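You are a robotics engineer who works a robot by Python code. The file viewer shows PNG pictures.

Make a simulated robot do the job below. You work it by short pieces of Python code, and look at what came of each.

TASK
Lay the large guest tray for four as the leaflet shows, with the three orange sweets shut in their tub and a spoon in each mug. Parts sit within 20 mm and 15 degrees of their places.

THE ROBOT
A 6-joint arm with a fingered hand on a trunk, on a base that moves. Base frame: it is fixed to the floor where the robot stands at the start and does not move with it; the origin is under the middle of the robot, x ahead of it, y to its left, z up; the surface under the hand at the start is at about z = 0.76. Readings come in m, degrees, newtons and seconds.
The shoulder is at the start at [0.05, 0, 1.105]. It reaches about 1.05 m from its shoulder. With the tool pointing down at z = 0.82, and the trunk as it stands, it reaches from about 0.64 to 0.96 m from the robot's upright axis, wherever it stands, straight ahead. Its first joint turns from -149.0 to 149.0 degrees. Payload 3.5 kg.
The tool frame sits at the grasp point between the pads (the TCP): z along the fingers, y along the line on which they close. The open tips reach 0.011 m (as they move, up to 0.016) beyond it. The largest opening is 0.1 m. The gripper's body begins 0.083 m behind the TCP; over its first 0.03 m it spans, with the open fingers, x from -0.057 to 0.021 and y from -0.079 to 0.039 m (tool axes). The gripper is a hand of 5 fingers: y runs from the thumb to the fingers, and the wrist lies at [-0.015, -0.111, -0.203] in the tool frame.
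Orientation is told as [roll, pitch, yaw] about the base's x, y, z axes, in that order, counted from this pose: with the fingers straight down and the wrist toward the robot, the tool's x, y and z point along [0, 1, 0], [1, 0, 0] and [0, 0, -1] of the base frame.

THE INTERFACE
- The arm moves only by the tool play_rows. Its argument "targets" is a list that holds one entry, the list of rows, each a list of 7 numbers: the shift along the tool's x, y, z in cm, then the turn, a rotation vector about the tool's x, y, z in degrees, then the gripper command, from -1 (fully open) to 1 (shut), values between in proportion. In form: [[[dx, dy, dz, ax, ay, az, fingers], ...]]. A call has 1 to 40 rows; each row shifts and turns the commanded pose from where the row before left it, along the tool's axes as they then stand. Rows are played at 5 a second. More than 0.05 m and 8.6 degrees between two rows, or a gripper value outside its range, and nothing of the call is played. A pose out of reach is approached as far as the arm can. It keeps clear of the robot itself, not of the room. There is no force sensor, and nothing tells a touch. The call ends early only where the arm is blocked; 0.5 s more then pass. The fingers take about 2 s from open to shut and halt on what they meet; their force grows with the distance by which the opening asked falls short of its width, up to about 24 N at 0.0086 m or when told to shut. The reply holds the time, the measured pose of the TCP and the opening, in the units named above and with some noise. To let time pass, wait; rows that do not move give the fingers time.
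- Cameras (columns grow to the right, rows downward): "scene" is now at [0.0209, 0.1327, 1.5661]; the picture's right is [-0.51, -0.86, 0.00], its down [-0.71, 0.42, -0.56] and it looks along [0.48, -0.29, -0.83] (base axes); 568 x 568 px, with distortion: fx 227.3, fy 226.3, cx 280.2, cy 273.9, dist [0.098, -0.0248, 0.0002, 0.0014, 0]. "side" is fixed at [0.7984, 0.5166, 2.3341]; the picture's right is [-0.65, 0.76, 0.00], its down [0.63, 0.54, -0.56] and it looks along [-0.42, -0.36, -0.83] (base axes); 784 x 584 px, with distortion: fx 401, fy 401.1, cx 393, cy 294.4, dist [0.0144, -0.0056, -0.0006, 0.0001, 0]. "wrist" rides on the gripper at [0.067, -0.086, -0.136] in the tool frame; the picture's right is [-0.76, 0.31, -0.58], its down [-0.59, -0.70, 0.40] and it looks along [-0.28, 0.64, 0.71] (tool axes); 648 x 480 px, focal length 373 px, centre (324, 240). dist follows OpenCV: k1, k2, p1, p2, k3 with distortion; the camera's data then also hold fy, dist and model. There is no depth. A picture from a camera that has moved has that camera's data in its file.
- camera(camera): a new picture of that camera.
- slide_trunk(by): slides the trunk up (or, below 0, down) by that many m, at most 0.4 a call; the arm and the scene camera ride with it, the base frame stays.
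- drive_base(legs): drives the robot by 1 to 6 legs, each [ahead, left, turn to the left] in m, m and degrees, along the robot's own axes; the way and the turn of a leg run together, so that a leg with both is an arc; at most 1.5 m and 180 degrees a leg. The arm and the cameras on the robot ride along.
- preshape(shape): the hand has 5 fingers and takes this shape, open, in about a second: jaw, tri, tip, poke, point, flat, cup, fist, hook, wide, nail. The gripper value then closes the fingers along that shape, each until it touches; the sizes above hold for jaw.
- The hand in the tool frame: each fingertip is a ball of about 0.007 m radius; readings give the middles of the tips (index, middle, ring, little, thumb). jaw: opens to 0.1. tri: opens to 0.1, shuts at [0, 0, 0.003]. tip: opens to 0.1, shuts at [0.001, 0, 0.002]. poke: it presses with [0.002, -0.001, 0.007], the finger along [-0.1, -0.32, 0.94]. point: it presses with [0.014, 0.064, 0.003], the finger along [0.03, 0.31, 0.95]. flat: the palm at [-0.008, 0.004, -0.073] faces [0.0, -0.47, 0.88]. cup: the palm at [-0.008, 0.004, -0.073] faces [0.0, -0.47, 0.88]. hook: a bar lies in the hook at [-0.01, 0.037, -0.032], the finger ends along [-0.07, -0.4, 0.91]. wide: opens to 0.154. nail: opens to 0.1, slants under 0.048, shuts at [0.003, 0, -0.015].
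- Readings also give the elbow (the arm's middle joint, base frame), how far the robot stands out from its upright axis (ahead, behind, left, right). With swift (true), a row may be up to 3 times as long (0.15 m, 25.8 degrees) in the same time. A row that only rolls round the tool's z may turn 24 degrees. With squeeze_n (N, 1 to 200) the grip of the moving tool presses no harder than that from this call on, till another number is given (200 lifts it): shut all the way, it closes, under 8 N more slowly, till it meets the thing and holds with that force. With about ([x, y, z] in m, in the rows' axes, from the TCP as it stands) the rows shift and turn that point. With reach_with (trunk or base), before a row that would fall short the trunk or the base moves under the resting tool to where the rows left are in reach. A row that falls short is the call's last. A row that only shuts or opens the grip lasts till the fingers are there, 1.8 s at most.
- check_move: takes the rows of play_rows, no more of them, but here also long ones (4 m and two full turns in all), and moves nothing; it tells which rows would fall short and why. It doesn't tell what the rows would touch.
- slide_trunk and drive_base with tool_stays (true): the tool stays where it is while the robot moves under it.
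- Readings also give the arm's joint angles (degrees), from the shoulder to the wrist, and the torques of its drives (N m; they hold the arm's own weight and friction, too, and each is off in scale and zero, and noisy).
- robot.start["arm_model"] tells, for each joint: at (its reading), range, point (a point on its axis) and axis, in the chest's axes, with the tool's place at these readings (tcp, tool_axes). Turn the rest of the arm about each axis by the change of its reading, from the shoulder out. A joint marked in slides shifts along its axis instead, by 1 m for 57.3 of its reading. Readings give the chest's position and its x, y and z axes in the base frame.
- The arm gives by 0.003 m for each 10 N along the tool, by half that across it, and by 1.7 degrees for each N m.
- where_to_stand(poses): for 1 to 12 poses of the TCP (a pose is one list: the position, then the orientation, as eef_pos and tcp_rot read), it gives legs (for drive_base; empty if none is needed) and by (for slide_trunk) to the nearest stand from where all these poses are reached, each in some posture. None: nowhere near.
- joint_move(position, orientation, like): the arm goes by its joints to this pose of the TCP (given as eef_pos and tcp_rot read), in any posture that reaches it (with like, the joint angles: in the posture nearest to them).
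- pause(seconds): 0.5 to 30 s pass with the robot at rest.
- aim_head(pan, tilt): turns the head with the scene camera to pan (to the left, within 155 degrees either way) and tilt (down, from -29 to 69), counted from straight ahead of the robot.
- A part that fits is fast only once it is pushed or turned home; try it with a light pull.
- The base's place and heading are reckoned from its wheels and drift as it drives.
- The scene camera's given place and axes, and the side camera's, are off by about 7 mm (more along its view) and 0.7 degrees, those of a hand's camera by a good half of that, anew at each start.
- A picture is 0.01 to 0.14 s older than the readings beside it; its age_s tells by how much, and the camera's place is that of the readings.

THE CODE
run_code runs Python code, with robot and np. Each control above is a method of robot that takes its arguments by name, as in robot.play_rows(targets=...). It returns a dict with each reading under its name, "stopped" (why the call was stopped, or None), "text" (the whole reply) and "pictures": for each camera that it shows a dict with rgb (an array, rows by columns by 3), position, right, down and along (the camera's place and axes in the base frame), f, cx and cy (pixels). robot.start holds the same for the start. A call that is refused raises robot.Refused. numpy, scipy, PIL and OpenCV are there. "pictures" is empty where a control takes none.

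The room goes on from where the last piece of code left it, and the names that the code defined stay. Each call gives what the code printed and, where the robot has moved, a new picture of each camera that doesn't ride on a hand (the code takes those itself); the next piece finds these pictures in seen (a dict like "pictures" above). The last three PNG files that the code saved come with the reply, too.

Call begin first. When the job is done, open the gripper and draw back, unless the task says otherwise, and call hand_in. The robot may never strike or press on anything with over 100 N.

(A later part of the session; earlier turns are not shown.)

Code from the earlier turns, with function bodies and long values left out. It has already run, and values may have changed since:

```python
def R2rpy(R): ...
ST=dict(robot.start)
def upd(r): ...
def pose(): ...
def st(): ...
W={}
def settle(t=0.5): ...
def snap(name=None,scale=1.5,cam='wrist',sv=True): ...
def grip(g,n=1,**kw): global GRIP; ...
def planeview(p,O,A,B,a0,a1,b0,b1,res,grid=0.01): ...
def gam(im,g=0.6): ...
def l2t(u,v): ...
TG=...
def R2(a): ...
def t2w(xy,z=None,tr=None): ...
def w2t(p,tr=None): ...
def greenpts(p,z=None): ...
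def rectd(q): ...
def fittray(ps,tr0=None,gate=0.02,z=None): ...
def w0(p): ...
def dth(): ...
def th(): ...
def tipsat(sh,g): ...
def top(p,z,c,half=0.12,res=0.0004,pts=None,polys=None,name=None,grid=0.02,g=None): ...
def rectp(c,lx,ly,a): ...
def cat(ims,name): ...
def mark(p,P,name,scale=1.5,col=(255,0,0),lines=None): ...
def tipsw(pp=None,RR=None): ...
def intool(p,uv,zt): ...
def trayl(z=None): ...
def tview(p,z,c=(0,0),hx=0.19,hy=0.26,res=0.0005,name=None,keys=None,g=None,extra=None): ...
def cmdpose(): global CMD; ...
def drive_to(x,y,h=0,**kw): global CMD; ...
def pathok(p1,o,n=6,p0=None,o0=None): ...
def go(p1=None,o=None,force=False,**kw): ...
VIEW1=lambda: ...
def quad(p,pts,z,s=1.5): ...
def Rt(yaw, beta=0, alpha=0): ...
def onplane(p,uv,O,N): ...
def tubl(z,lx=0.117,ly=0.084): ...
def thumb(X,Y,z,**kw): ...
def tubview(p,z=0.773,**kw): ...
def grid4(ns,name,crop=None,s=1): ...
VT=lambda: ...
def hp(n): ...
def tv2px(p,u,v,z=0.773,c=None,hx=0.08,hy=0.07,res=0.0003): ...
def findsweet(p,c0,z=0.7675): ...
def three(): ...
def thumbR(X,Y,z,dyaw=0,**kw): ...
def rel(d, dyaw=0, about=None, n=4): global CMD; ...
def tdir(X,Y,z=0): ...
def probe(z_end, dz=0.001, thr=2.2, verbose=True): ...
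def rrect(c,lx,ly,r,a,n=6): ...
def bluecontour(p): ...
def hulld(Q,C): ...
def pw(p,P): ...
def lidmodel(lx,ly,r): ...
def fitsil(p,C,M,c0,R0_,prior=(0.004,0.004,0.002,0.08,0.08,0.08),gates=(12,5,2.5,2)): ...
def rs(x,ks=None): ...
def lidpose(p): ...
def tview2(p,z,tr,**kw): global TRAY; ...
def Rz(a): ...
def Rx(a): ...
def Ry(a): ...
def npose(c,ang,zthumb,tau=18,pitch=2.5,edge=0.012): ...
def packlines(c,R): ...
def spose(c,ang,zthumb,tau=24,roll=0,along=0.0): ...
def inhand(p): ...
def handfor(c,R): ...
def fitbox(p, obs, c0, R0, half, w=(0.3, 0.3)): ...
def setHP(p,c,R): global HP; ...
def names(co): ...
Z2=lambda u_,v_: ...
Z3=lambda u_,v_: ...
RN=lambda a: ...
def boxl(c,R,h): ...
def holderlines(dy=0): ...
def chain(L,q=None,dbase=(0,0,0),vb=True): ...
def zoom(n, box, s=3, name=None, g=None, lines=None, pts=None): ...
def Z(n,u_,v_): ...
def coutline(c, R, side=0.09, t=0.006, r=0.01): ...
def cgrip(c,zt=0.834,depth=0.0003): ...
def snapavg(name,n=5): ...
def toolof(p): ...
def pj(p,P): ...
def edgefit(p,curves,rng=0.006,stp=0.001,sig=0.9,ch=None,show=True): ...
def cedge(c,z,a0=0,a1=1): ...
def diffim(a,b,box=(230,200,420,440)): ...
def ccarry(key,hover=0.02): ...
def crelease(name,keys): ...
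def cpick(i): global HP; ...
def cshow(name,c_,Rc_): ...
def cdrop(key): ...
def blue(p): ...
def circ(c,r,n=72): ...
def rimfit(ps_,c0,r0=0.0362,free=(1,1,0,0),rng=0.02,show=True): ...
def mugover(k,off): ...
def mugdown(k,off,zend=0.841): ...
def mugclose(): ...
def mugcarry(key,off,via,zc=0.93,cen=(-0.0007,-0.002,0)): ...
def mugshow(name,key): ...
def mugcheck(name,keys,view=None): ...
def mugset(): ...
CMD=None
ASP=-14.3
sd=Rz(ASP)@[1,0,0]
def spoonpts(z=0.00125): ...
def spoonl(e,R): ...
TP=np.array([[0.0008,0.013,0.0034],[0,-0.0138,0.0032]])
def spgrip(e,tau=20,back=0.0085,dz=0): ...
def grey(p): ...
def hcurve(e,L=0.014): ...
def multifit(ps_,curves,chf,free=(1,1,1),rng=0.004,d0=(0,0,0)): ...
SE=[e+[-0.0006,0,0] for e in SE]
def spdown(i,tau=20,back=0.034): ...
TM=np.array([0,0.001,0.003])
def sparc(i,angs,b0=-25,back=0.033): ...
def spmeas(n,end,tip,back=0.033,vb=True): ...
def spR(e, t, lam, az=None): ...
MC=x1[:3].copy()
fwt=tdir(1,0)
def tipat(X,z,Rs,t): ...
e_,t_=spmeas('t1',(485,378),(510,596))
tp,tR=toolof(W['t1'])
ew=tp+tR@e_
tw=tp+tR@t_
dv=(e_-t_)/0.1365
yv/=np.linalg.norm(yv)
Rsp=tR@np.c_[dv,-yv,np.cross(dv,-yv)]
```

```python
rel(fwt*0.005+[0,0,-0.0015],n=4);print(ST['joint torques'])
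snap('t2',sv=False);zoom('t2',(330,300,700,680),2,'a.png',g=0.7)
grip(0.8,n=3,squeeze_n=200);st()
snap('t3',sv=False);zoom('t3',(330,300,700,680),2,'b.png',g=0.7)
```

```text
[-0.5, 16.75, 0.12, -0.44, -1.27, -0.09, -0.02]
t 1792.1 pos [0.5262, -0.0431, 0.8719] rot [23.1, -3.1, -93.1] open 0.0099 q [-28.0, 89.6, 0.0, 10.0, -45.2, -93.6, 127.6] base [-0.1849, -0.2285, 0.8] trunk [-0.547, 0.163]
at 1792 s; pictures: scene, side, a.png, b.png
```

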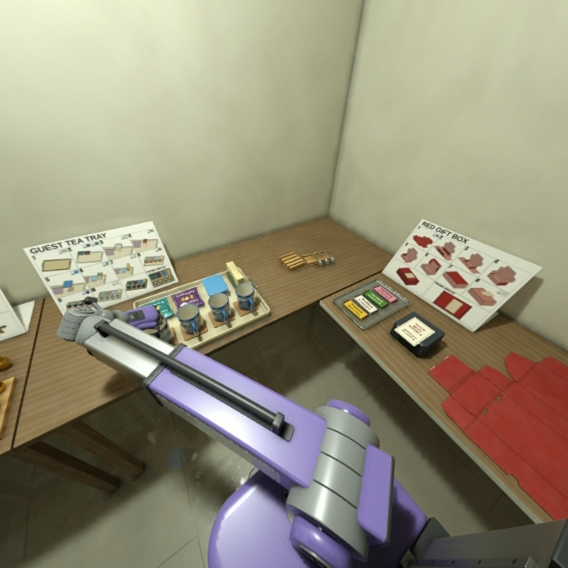

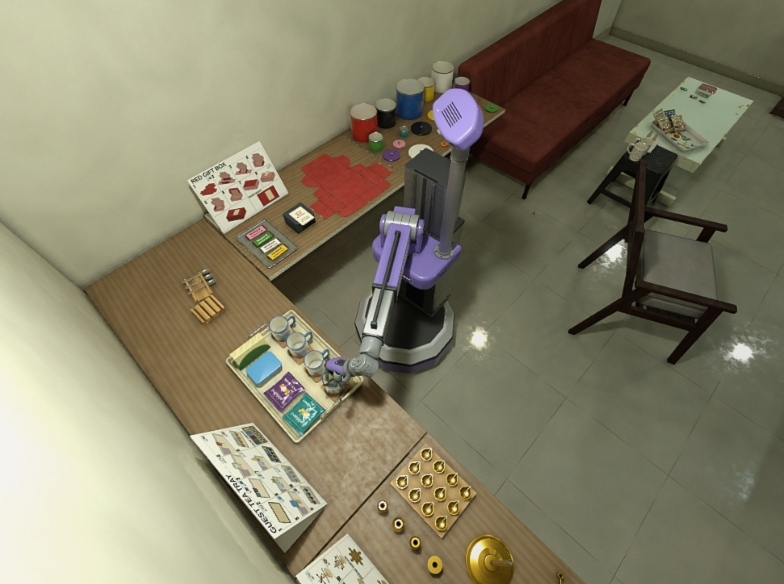

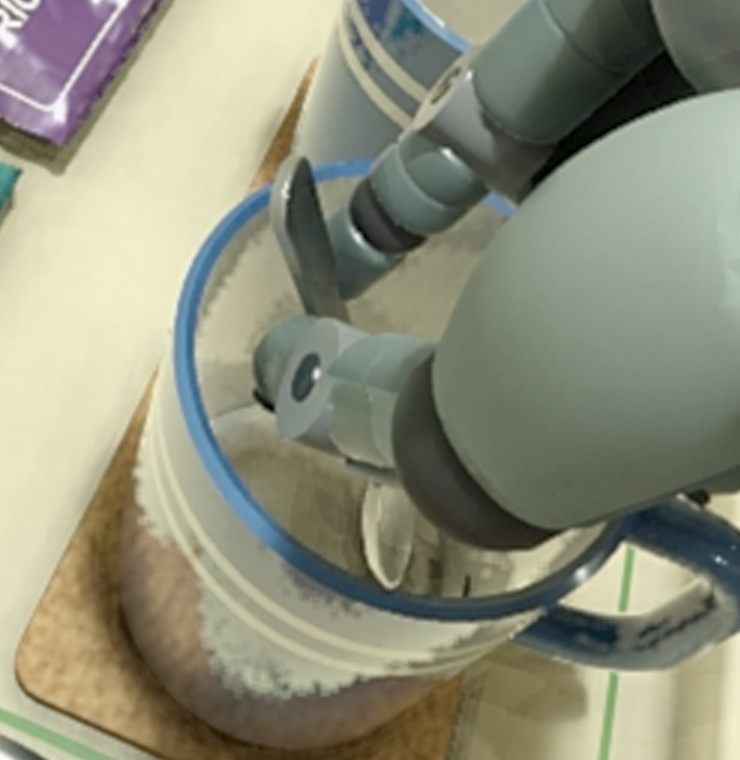

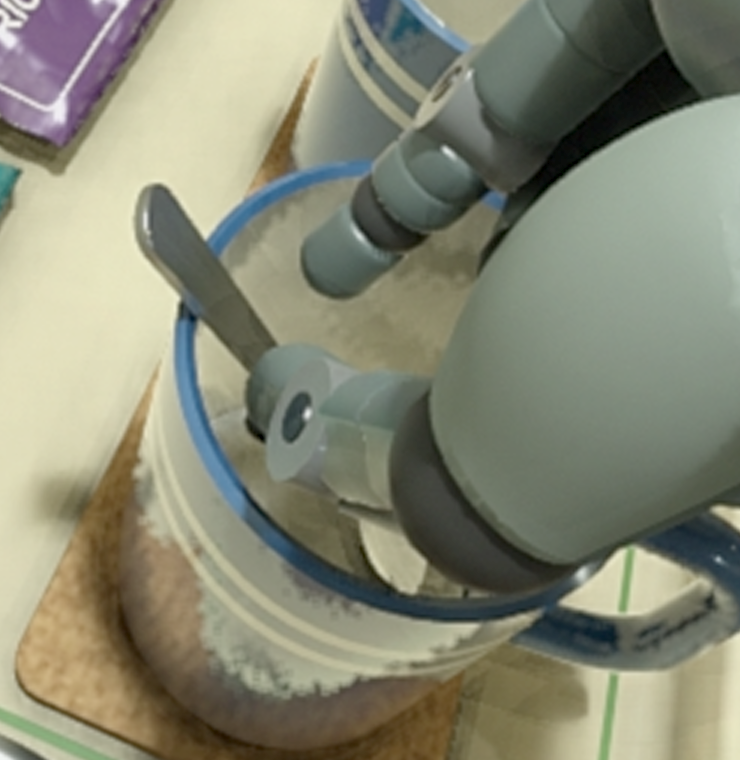

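```python
rel(-fwt*0.008+[0,0,0.02],n=4);rel(-fwt*0.005+[0,0,0.06],n=6)
snap('t4');st()
```

```text
t 1795.9 pos [0.5124, -0.0412, 0.9513] rot [23.2, -3.0, -93.1] open 0.0099 q [-28.7, 96.6, 0.0, 9.6, -45.7, -99.1, 123.1] base [-0.1849, -0.2285, 0.8] trunk [-0.547, 0.163]
at 1796 s; pictures: scene, side, t4.png
```

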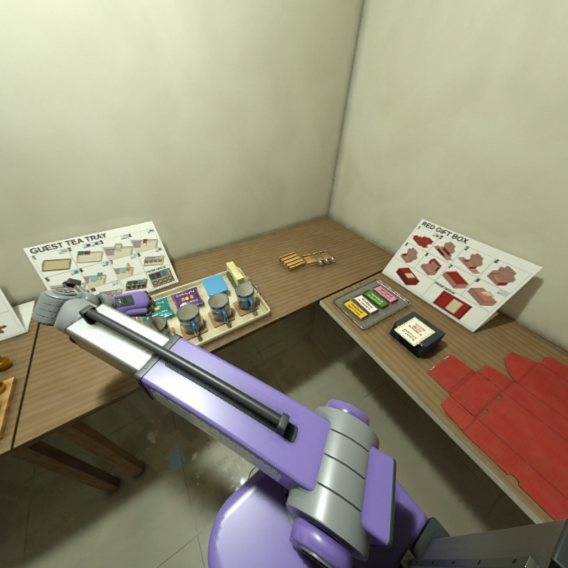

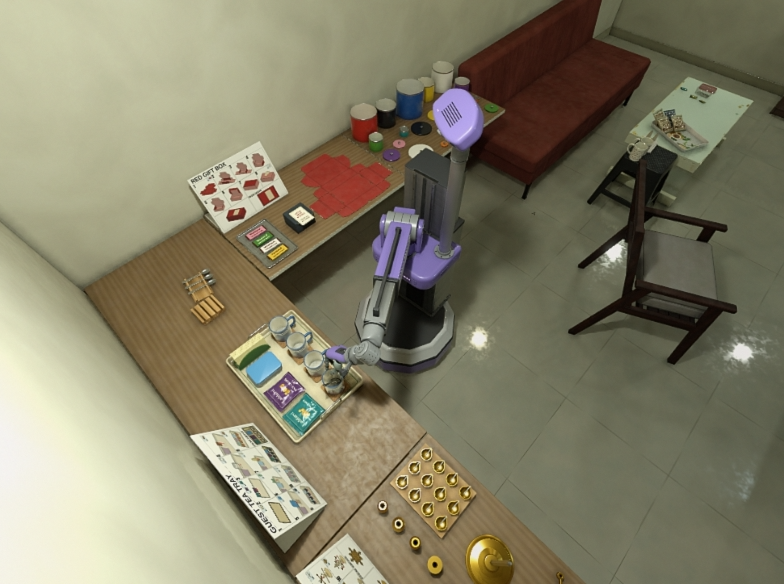

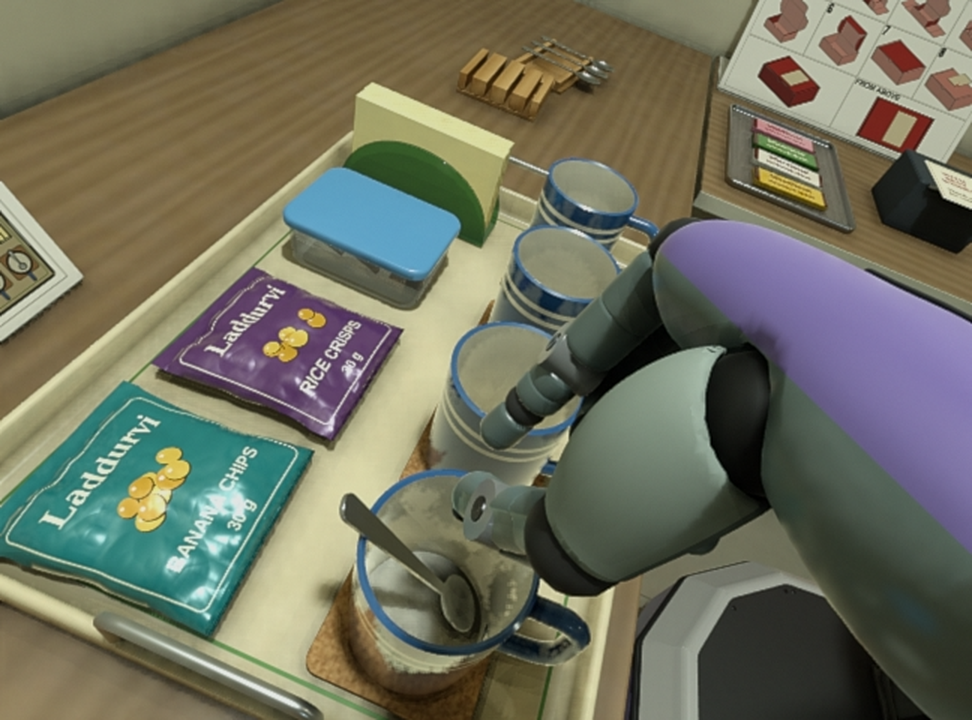

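```python
go([0.51,-0.045,1.0],quiet=True)
go([0.52,-0.55,1.0],Rt(-100,15),quiet=True);st()
drive_to(0.03,-0.262,-20)
print(SE,ASP,TM,TP)
pg,Rg=spgrip(SE[1],25,0.034);print(pg)
print(chain([(pg+[0,0,0.08],Rg),(pg,Rg)],vb=True))
```

```text
t 1802.2 pos [0.521, -0.5499, 0.9985] rot [15.0, 0.1, -99.8] open 0.0099 q [18.5, 102.4, 0.0, 10.0, -34.7, -83.3, 85.3] base [-0.1849, -0.2285, 0.8] trunk [-0.547, 0.163]
t 1804.5 pos [0.5636, -0.8561, 1.0008] rot [15.0, 0.1, -121.3] open 0.0099 q [18.5, 102.4, 0.0, 10.0, -34.7, -83.3, 85.3] base [0.0209, -0.3047, -20.7] trunk [-0.547, 0.163]
[array([ 0.6383, -0.8536,  0.7774]), array([ 0.629 , -0.8902,  0.7774]), array([ 0.6197, -0.9268,  0.7774]), array([ 0.6103, -0.9635,  0.7774])] -14.3 [0.    0.001 0.003] [[ 0.0008  0.013   0.0034]
 [ 0.     -0.0138  0.0032]]
[ 0.597  -0.8824  0.7806]
[ 0.597 -0.882  0.861] [ 16.  90.   0.  17. -43. -95.  57.] err 0.0 min|q6| 999 wrist [ 0.694 -0.793  1.051] cam [ 0.736 -0.824  0.955]
[ 0.597 -0.882  0.781] [ 16.  84.   0.  18. -43. -90.  61.] err 0.0 min|q6| 90 wrist [ 0.694 -0.793  0.971] cam [ 0.736 -0.824  0.875]
1.721340765505635e-09
at 1805 s; pictures: scene, side
```

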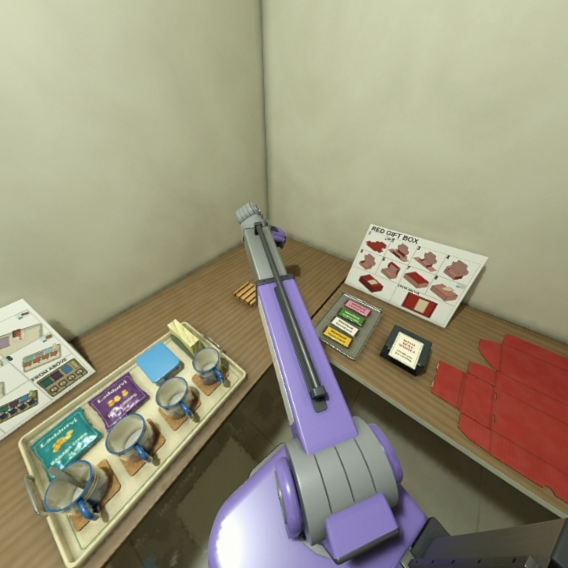

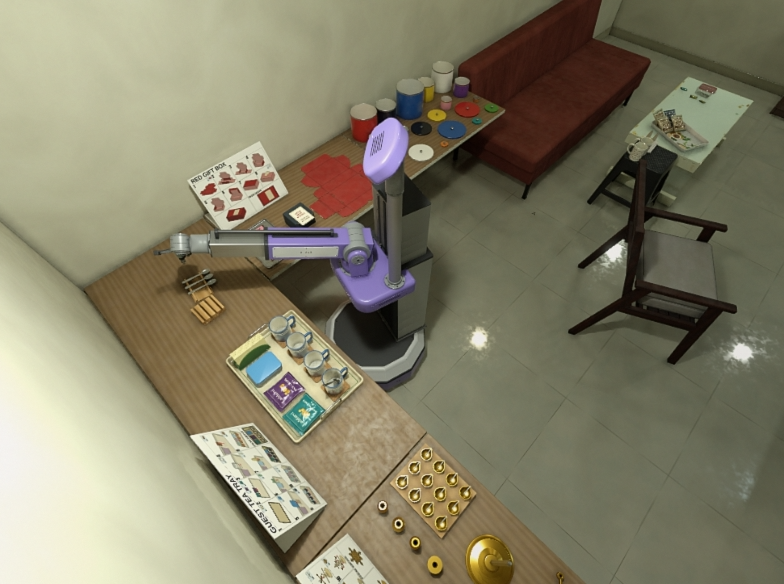

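```python
def drive_arc(x,y,h):
    global CMD
    bx,by,bh=ST['robot x, y, heading'];dh=np.radians(h-bh);k=1 if abs(dh)<1e-3 else (dh/2)/np.sin(dh/2)
    d=R2(-np.radians(bh)-dh/2)@np.array([x-bx,y-by])*k
    r=upd(robot.drive_base(legs=[[float(d[0]),float(d[1]),float(h-bh)]]));print(r['stopped']);settle();CMD=None;st();return r
grip(0.58)
go(pg+[0,0,0.10],Rg,quiet=True);go(pg+[0,0,0.045],Rg,quiet=True)
p=snap('s7')
d=multifit([p],[hcurve(e) for e in SE[1:]],grey,free=(1,1,0),rng=0.01)
zoom('s7',(340,270,700,630),2.5,'a.png',g=0.7,lines=[hcurve(e+d) for e in SE[1:]])
```

```text
fit mm [0.2 2.4 0. ] 0.1099
at 1810 s; pictures: scene, side, s7.png, a.png
```

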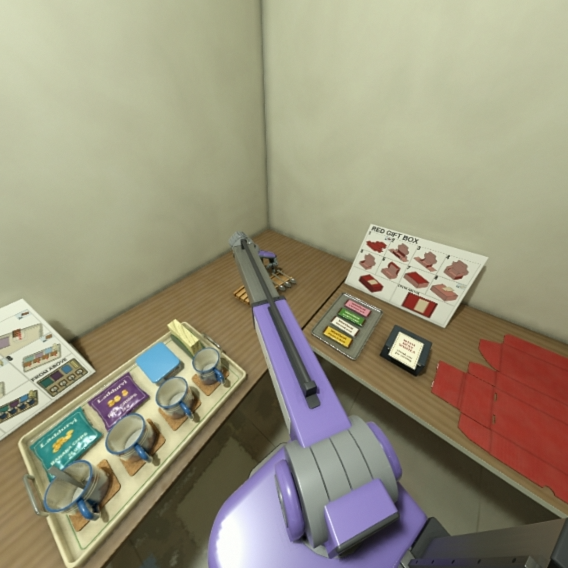

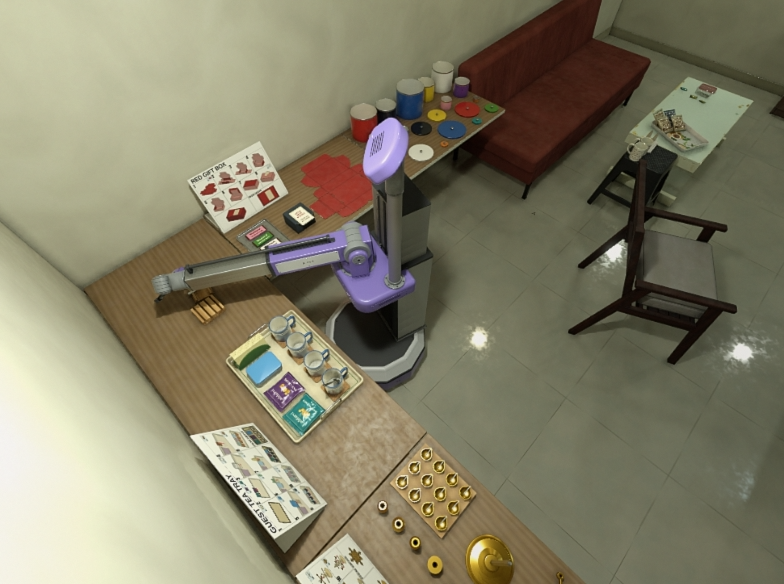

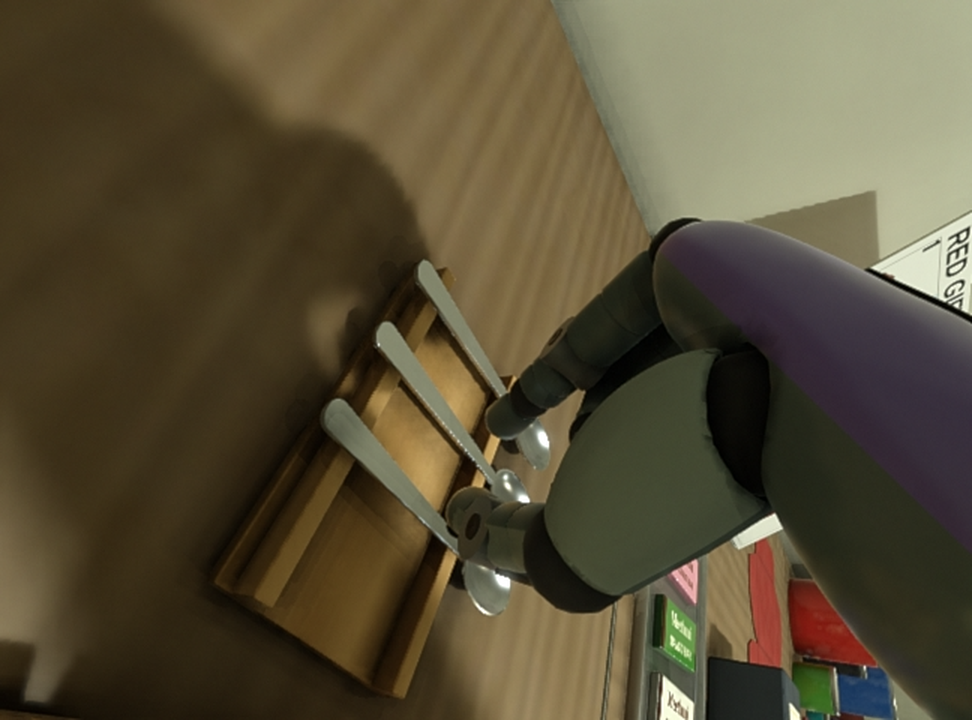

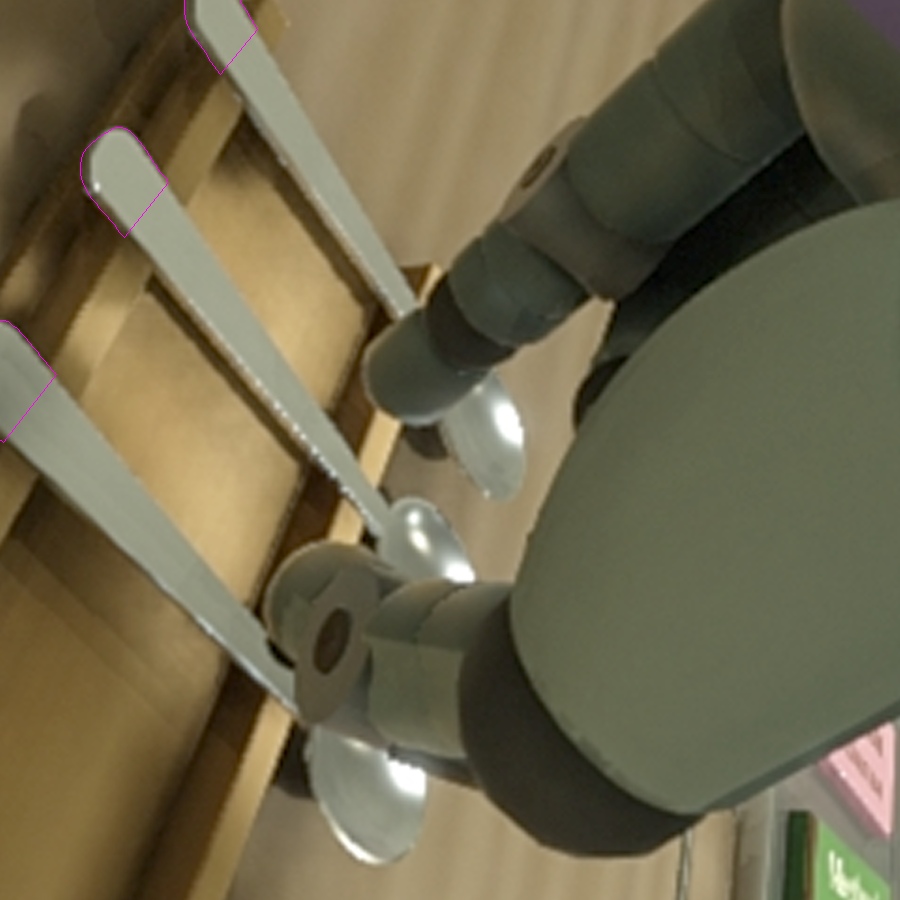

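```python
SE=[e+d for e in SE]
d,tp,tR=spdown(1,25);st()
```

```text
t 1814.2 pos [ 0.5971 -0.8797  0.7804] err [-0.   0.3 -0.2] 0.2 rot [-25.0, 0.1, -104.1] open 0.0199 q [16.1, 84.1, 0.0, 17.5, -43.2, -90.3, 61.1]
[-0.84, 19.03, -0.17, -3.62, -1.14, -0.12, 0.06] [-0.57, 19.98, 0.22, -4.02, -1.06, -0.11, -0.01]
fit mm [-0.7 -1.2  0. ] 0.071
tips rel. handle end [[-0.035  -0.0167 -0.001 ]
 [-0.0346  0.018   0.    ]] [[-0.0343 -0.0157 -0.0009]
 [-0.0338  0.019   0.0001]]
t 1814.2 pos [0.5971, -0.8797, 0.7804] rot [-25.0, 0.1, -104.1] open 0.0199 q [16.1, 84.1, 0.0, 17.5, -43.2, -90.3, 61.1] base [0.0208, -0.3046, -20.7] trunk [-0.547, 0.163]
at 1814 s; pictures: scene, side, a.png
```

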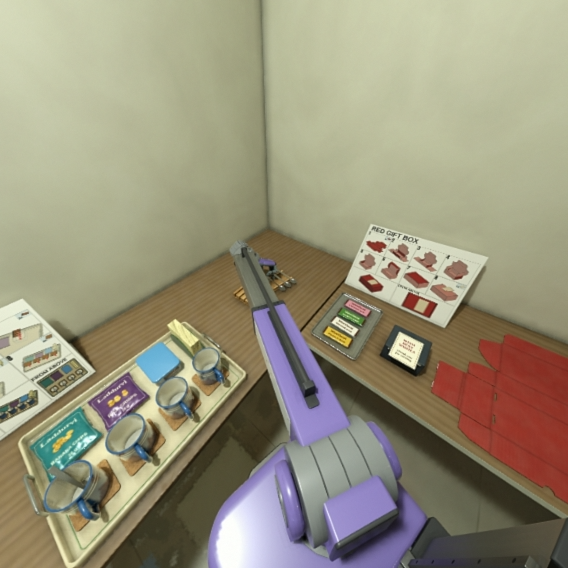

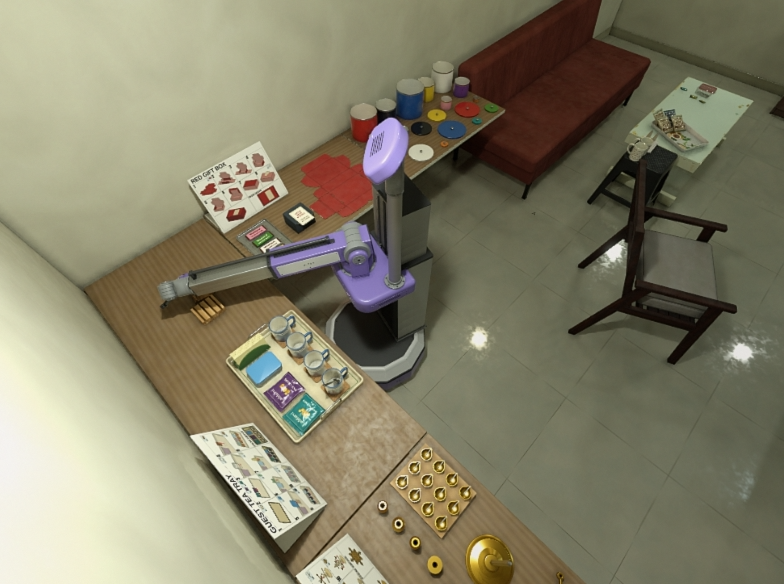

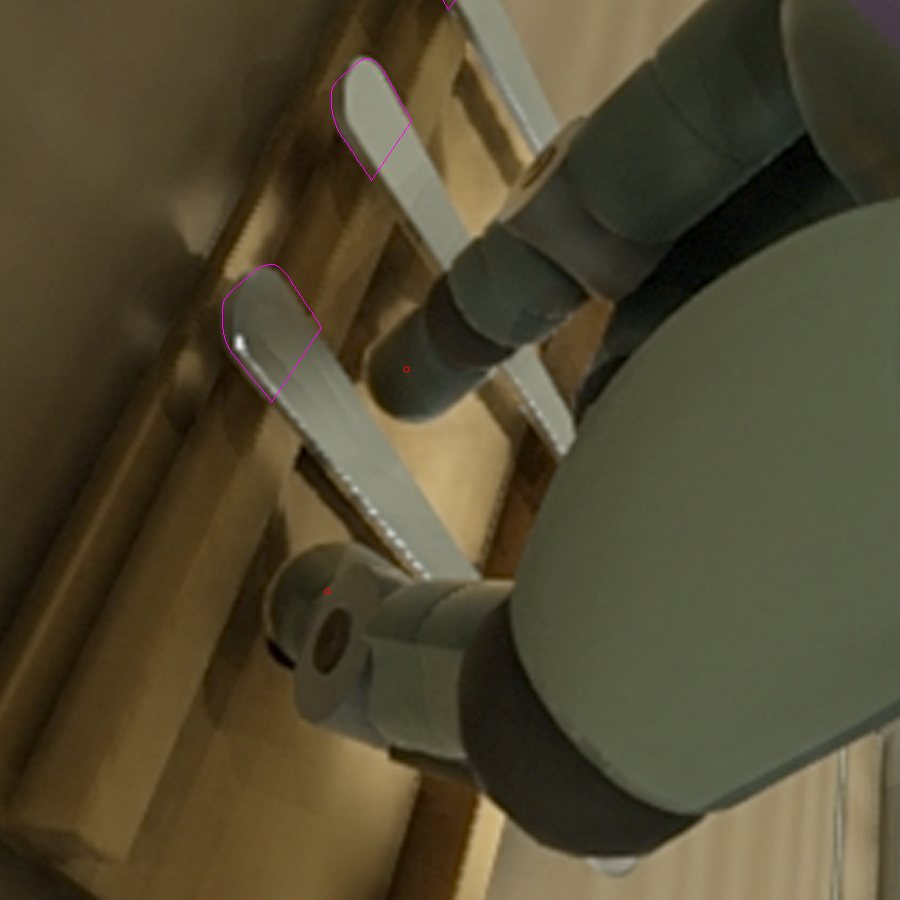

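```python
rel(d*[1,1,0],n=2)
grip(1,n=5,squeeze_n=6);st()
snap('s9',sv=False);zoom('s9',(340,270,700,630),2,'a.png',g=0.7)
rel([0,0,0.008],n=4);st()
snap('s10',sv=False);zoom('s10',(340,270,700,630),2,'b.png',g=0.7)
```

```text
t 1818.4 pos [0.5972, -0.8815, 0.781] rot [-25.0, 0.1, -104.1] open 0.0085 q [16.2, 84.1, 0.0, 17.5, -43.2, -90.3, 61.1] base [0.0208, -0.3046, -20.7] trunk [-0.547, 0.163]
t 1819.9 pos [0.5951, -0.8812, 0.7875] rot [-25.0, 0.1, -104.1] open 0.0084 q [16.3, 84.7, 0.0, 17.4, -43.2, -90.6, 60.6] base [0.0208, -0.3046, -20.7] trunk [-0.547, 0.163]
at 1820 s; pictures: scene, side, a.png, b.png
```

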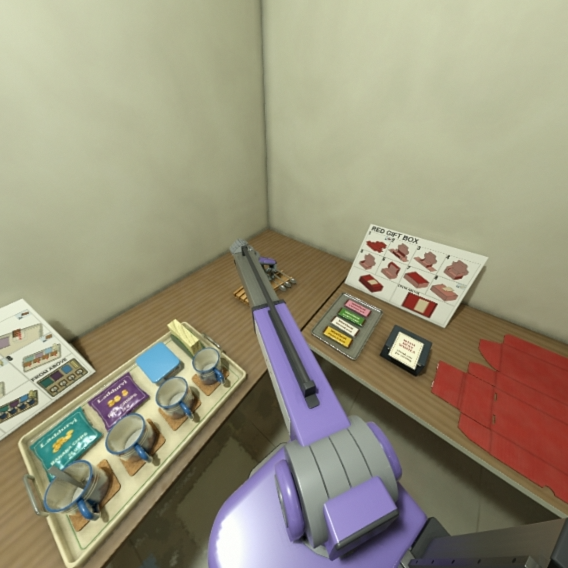

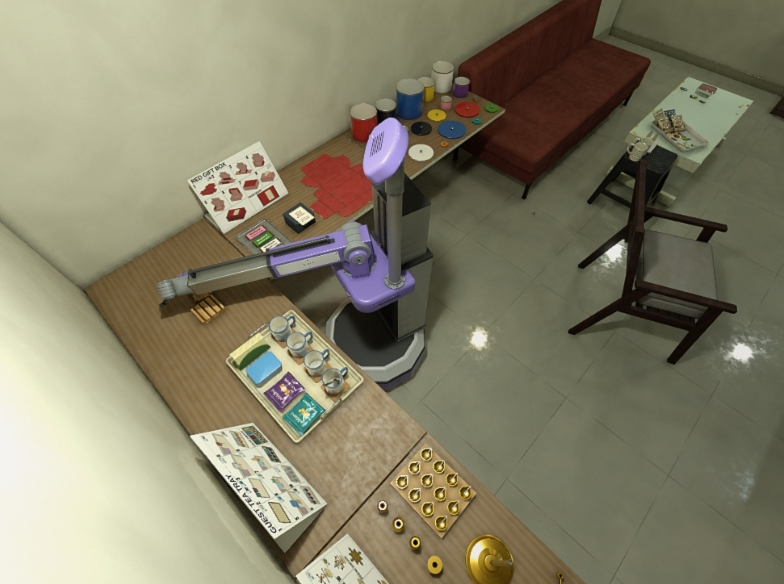

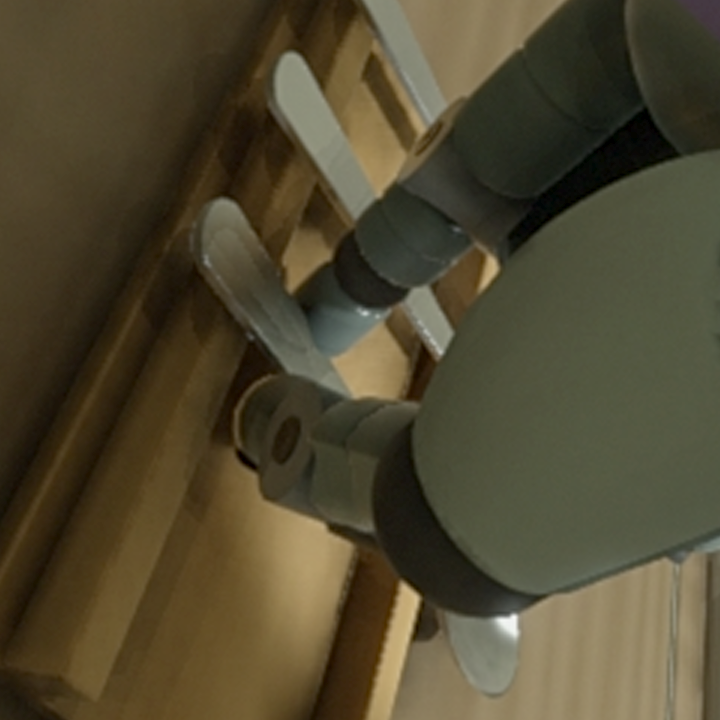

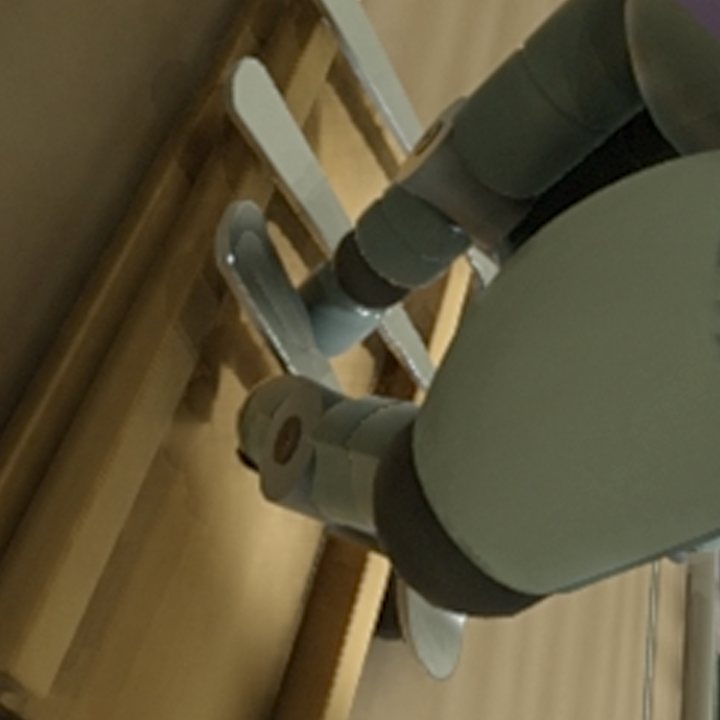

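```python
tip=sparc(1,[21,35,50]);st()
snap('s10',sv=False);zoom('s10',(340,270,700,680),2,'a.png',g=0.7)
p_,_=pose()
go(np.r_[(tip+sd*0.045)[:2],0.89],Rt(ASP-90,25),step=0.008,astep=3,quiet=True);st()
go(np.r_[(tip+sd*0.04)[:2],0.935],Rt(ASP-90,30),step=0.012,astep=3,quiet=True);st()
snap('s11',sv=False);zoom('s11',(340,270,700,680),2,'b.png',g=0.7)
```

```text
t 1825.3 pos [0.5661, -0.8705, 0.8438] rot [-0.6, -0.1, -104.4] open 0.0085 q [19.8, 89.6, 0.0, 11.1, -34.4, -74.8, 68.6] base [0.0208, -0.3046, -20.7] trunk [-0.547, 0.163]
t 1828.3 pos [0.5428, -0.8647, 0.8905] rot [25.1, 0.1, -104.3] open 0.0085 q [24.7, 91.6, 0.0, 5.6, -24.7, -54.5, 75.3] base [0.0208, -0.3046, -20.7] trunk [-0.547, 0.163]
t 1830.1 pos [0.5388, -0.8654, 0.9358] rot [29.9, -0.2, -104.3] open 0.0085 q [25.7, 95.3, 0.0, 4.8, -21.9, -53.7, 74.5] base [0.0208, -0.3046, -20.7] trunk [-0.547, 0.163]
at 1830 s; pictures: scene, side, a.png, b.png
```

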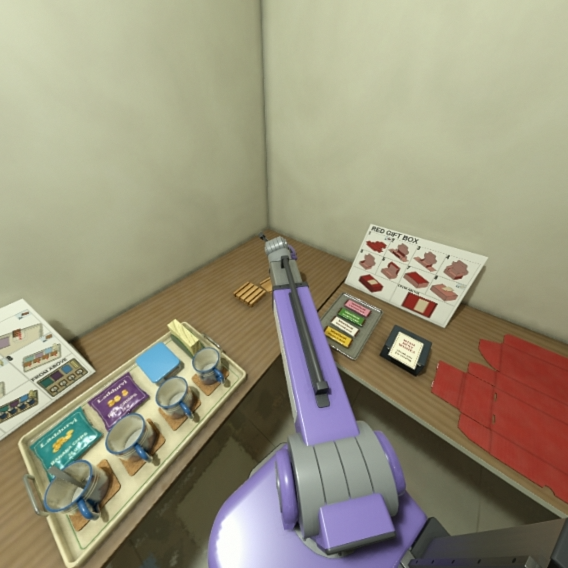

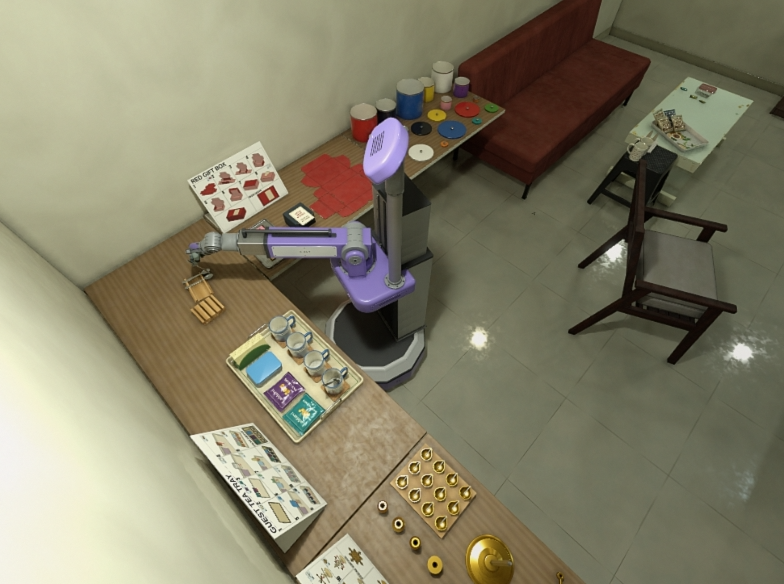

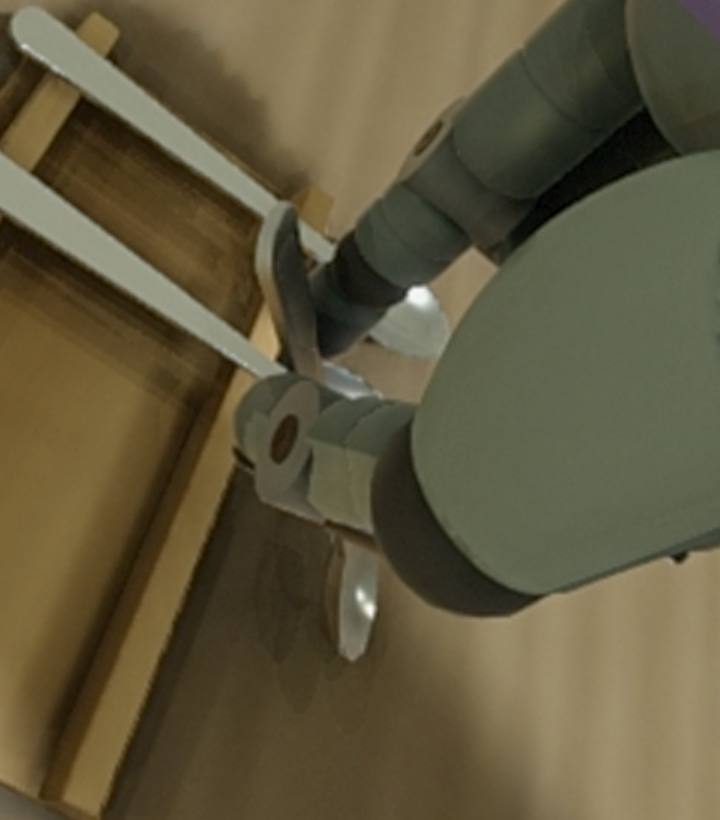

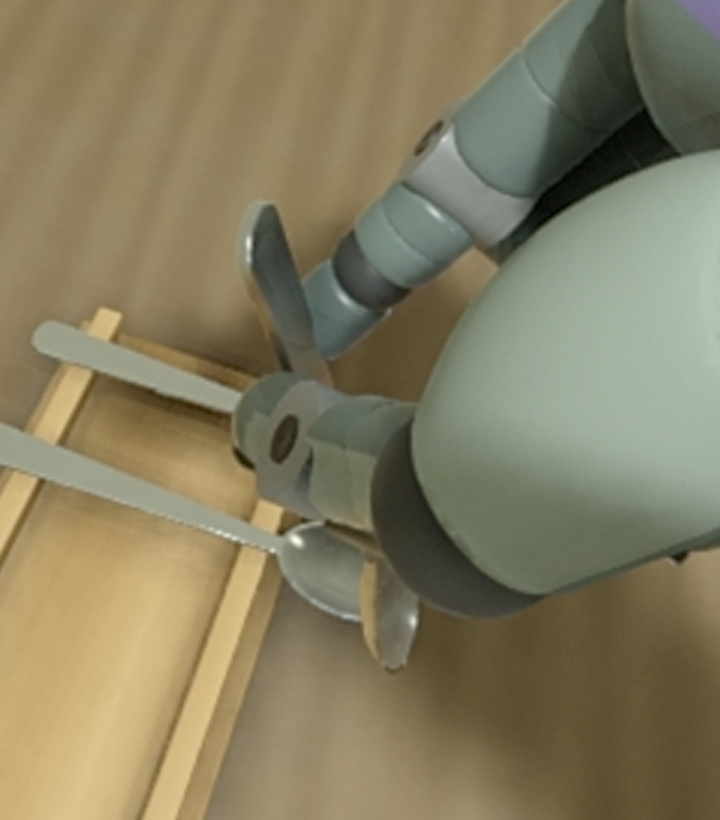

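```python
drive_arc(-0.185,-0.235,0)
snap('s11',sv=False);zoom('s11',(340,270,700,680),2,'b.png',g=0.7)
```

```text
None
t 1832.4 pos [0.5012, -0.5609, 0.9349] rot [29.8, -0.1, -82.5] open 0.0041 q [25.7, 95.3, 0.0, 4.8, -21.9, -53.7, 74.5] base [-0.189, -0.2341, 1.5] trunk [-0.547, 0.163]
at 1832 s; pictures: scene, side, b.png
```

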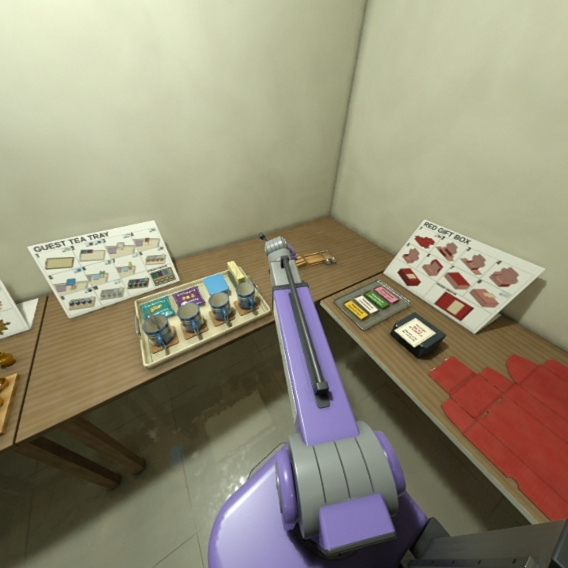

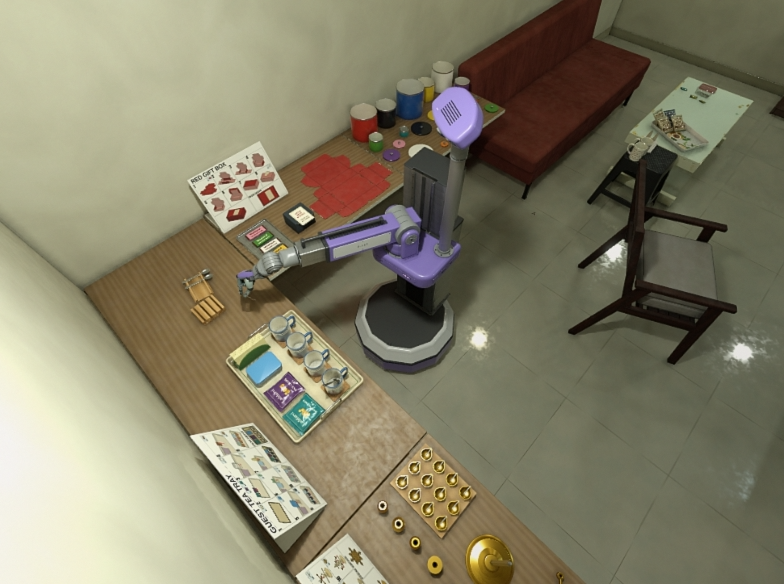

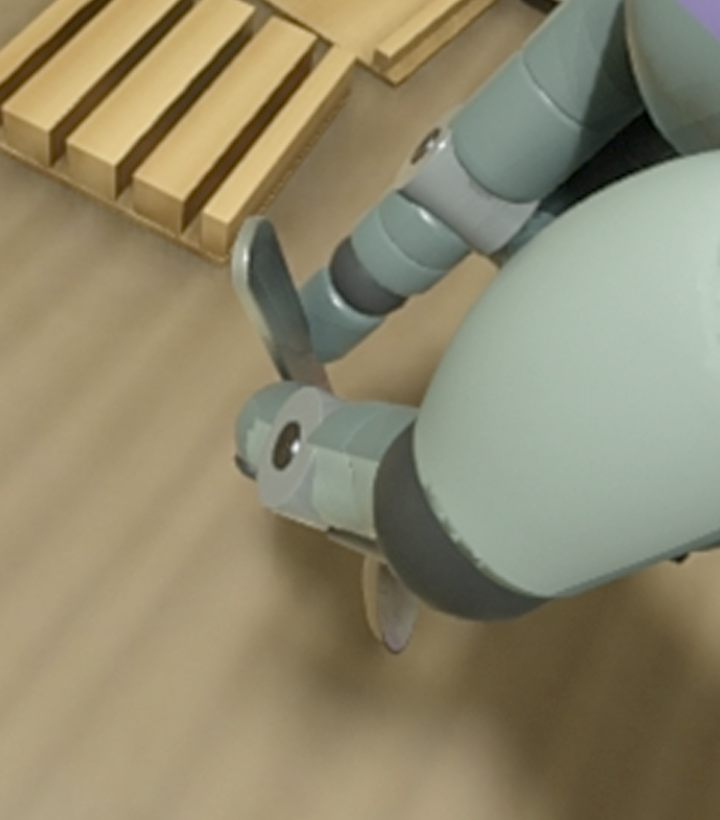

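```python
e_,t_=spmeas('s11',(469,378),(537,596))
Rs=spR(e_,t_,22);print(R2rpy(Rs) if 'R2rpy' in globals() else Rs.round(2))
MC=np.r_[t2w(TG['c2'],0.868)]+[-0.004,0.0015,0];print(MC)
ph=tipat(-0.012,0.895,Rs,t_);print(ph)
print(chain([(np.array([0.50,-0.55,1.0]),Rs),(np.r_[ph[:2],1.0],Rs),(ph,Rs),(tipat(-0.026,0.776,Rs,t_),Rs)],vb=True))
```

```text
fit [40.3  2.5 33.4 -0.5  0.9 -0.9] res [-0.4  0.2 -0.2  0.1] end [ 0.0257  0.0029 -0.0192] tip [-0.0783 -0.0018  0.069 ]
[ 27.6834  -1.7988 -93.473 ]
[ 0.5017 -0.1557  0.868 ]
[ 0.527  -0.1557  0.9925]
[ 0.5  -0.55  1.  ] [ 21. 102.   0.   6. -32. -68.  86.] err 0.0 min|q6| 999 wrist [ 0.4   -0.427  1.169] cam [ 0.504 -0.454  1.15 ]
[ 0.527 -0.156  1.   ] [-18. 101.   0.   8. -46. -92. 117.] err 0.0 min|q6| 70 wrist [ 0.427 -0.033  1.169] cam [ 0.531 -0.06   1.15 ]
[ 0.527 -0.156  0.993] [-18. 100.   0.   8. -46. -92. 117.] err 0.0 min|q6| 92 wrist [ 0.427 -0.033  1.162] cam [ 0.531 -0.06   1.143]
[ 0.513 -0.155  0.874] [-19.  89.   0.   6. -46. -84. 126.] err 0.0 min|q6| 84 wrist [ 0.413 -0.032  1.043] cam [ 0.517 -0.059  1.024]
1.3227819290263447e-10
at 1832 s; pictures: none, as the robot has not moved
```

```python
go([0.505,-0.55,1.005],Rs,step=0.015,astep=3,quiet=True)
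go(np.r_[ph[:2],1.005],Rs,step=0.02,quiet=True);go(ph,Rs,step=0.01,quiet=True);st()
p=snap('u1');x=rimfit([p],MC,0.0365,rng=0.02)
zoom('u1',(330,300,700,720),2,'a.png',g=0.7,lines=[circ(x[:3],x[3])])
```

```text
t 1842.0 pos [0.5269, -0.156, 0.9932] rot [27.9, -2.0, -93.4] open 0.0148 q [-18.3, 100.4, 0.0, 7.4, -46.3, -91.5, 117.0] base [-0.1889, -0.2341, 1.5] trunk [-0.547, 0.163]
rim [ 0.5032 -0.1512  0.868   0.0365] 0.396
at 1842 s; pictures: scene, side, u1.png, a.png
```

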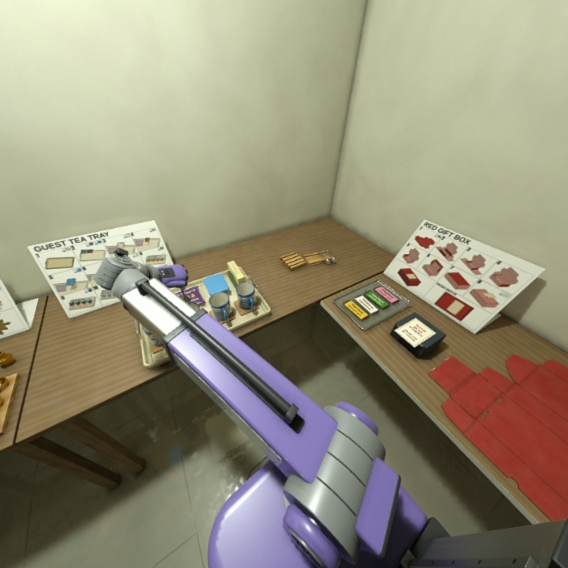

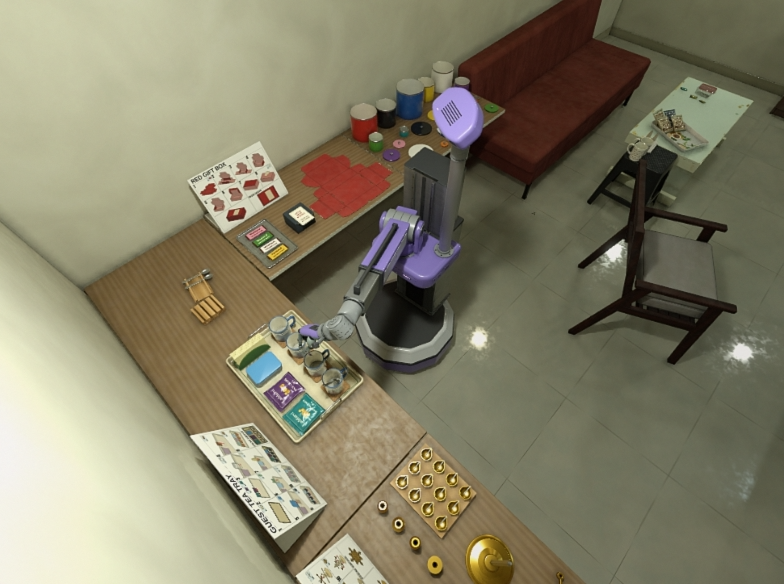

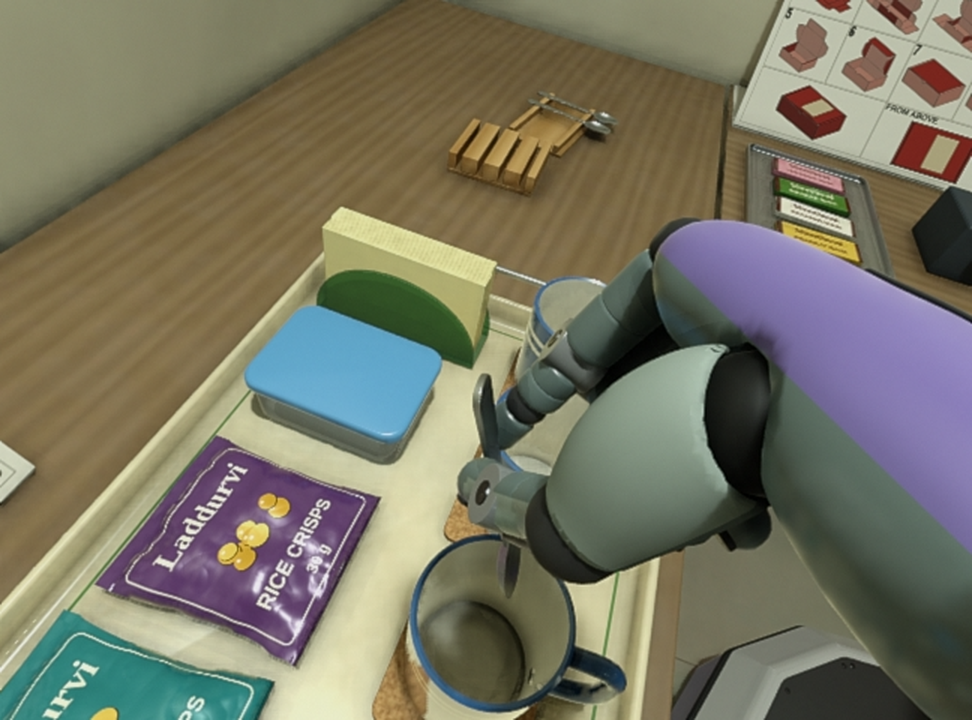

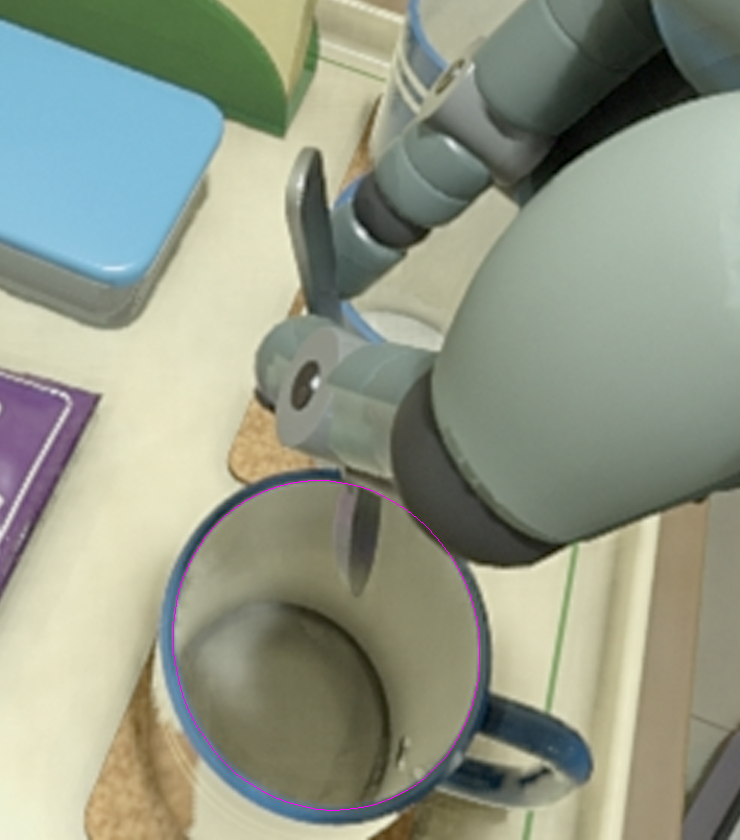

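```python
MC=x[:3].copy()
e_,t_=spmeas('u1',(486,375),(509,597))
Rs=spR(e_,t_,19);print(R2rpy(Rs))
go(tipat(-0.012,0.885,Rs,t_),Rs,step=0.008,astep=2,quiet=True)
go(tipat(-0.020,0.80,Rs,t_),Rs,step=0.008,astep=2,quiet=True);st()
p=snap('u2',sv=False);x=rimfit([p],MC,0.0365,rng=0.006)
zoom('u2',(330,300,700,680),2.5,'a.png',g=0.7,lines=[circ(x[:3],x[3])])
```

```text
fit [47.   6.4 33.3 -0.1  0.3 -0.3] res [-0.1  0.1 -0.1  0. ] end [ 0.0225  0.0051 -0.0222] tip [-0.0701 -0.0053  0.0775]
[ 23.8175  -4.1175 -92.7796]
t 1846.6 pos [0.5141, -0.1492, 0.9009] rot [23.9, -4.1, -92.7] open 0.0148 q [-19.2, 91.9, 0.0, 7.0, -46.5, -89.0, 120.3] base [-0.1889, -0.2341, 1.5] trunk [-0.547, 0.163]
rim [ 0.5025 -0.1519  0.868   0.0365] 0.331
at 1847 s; pictures: scene, side, a.png
```

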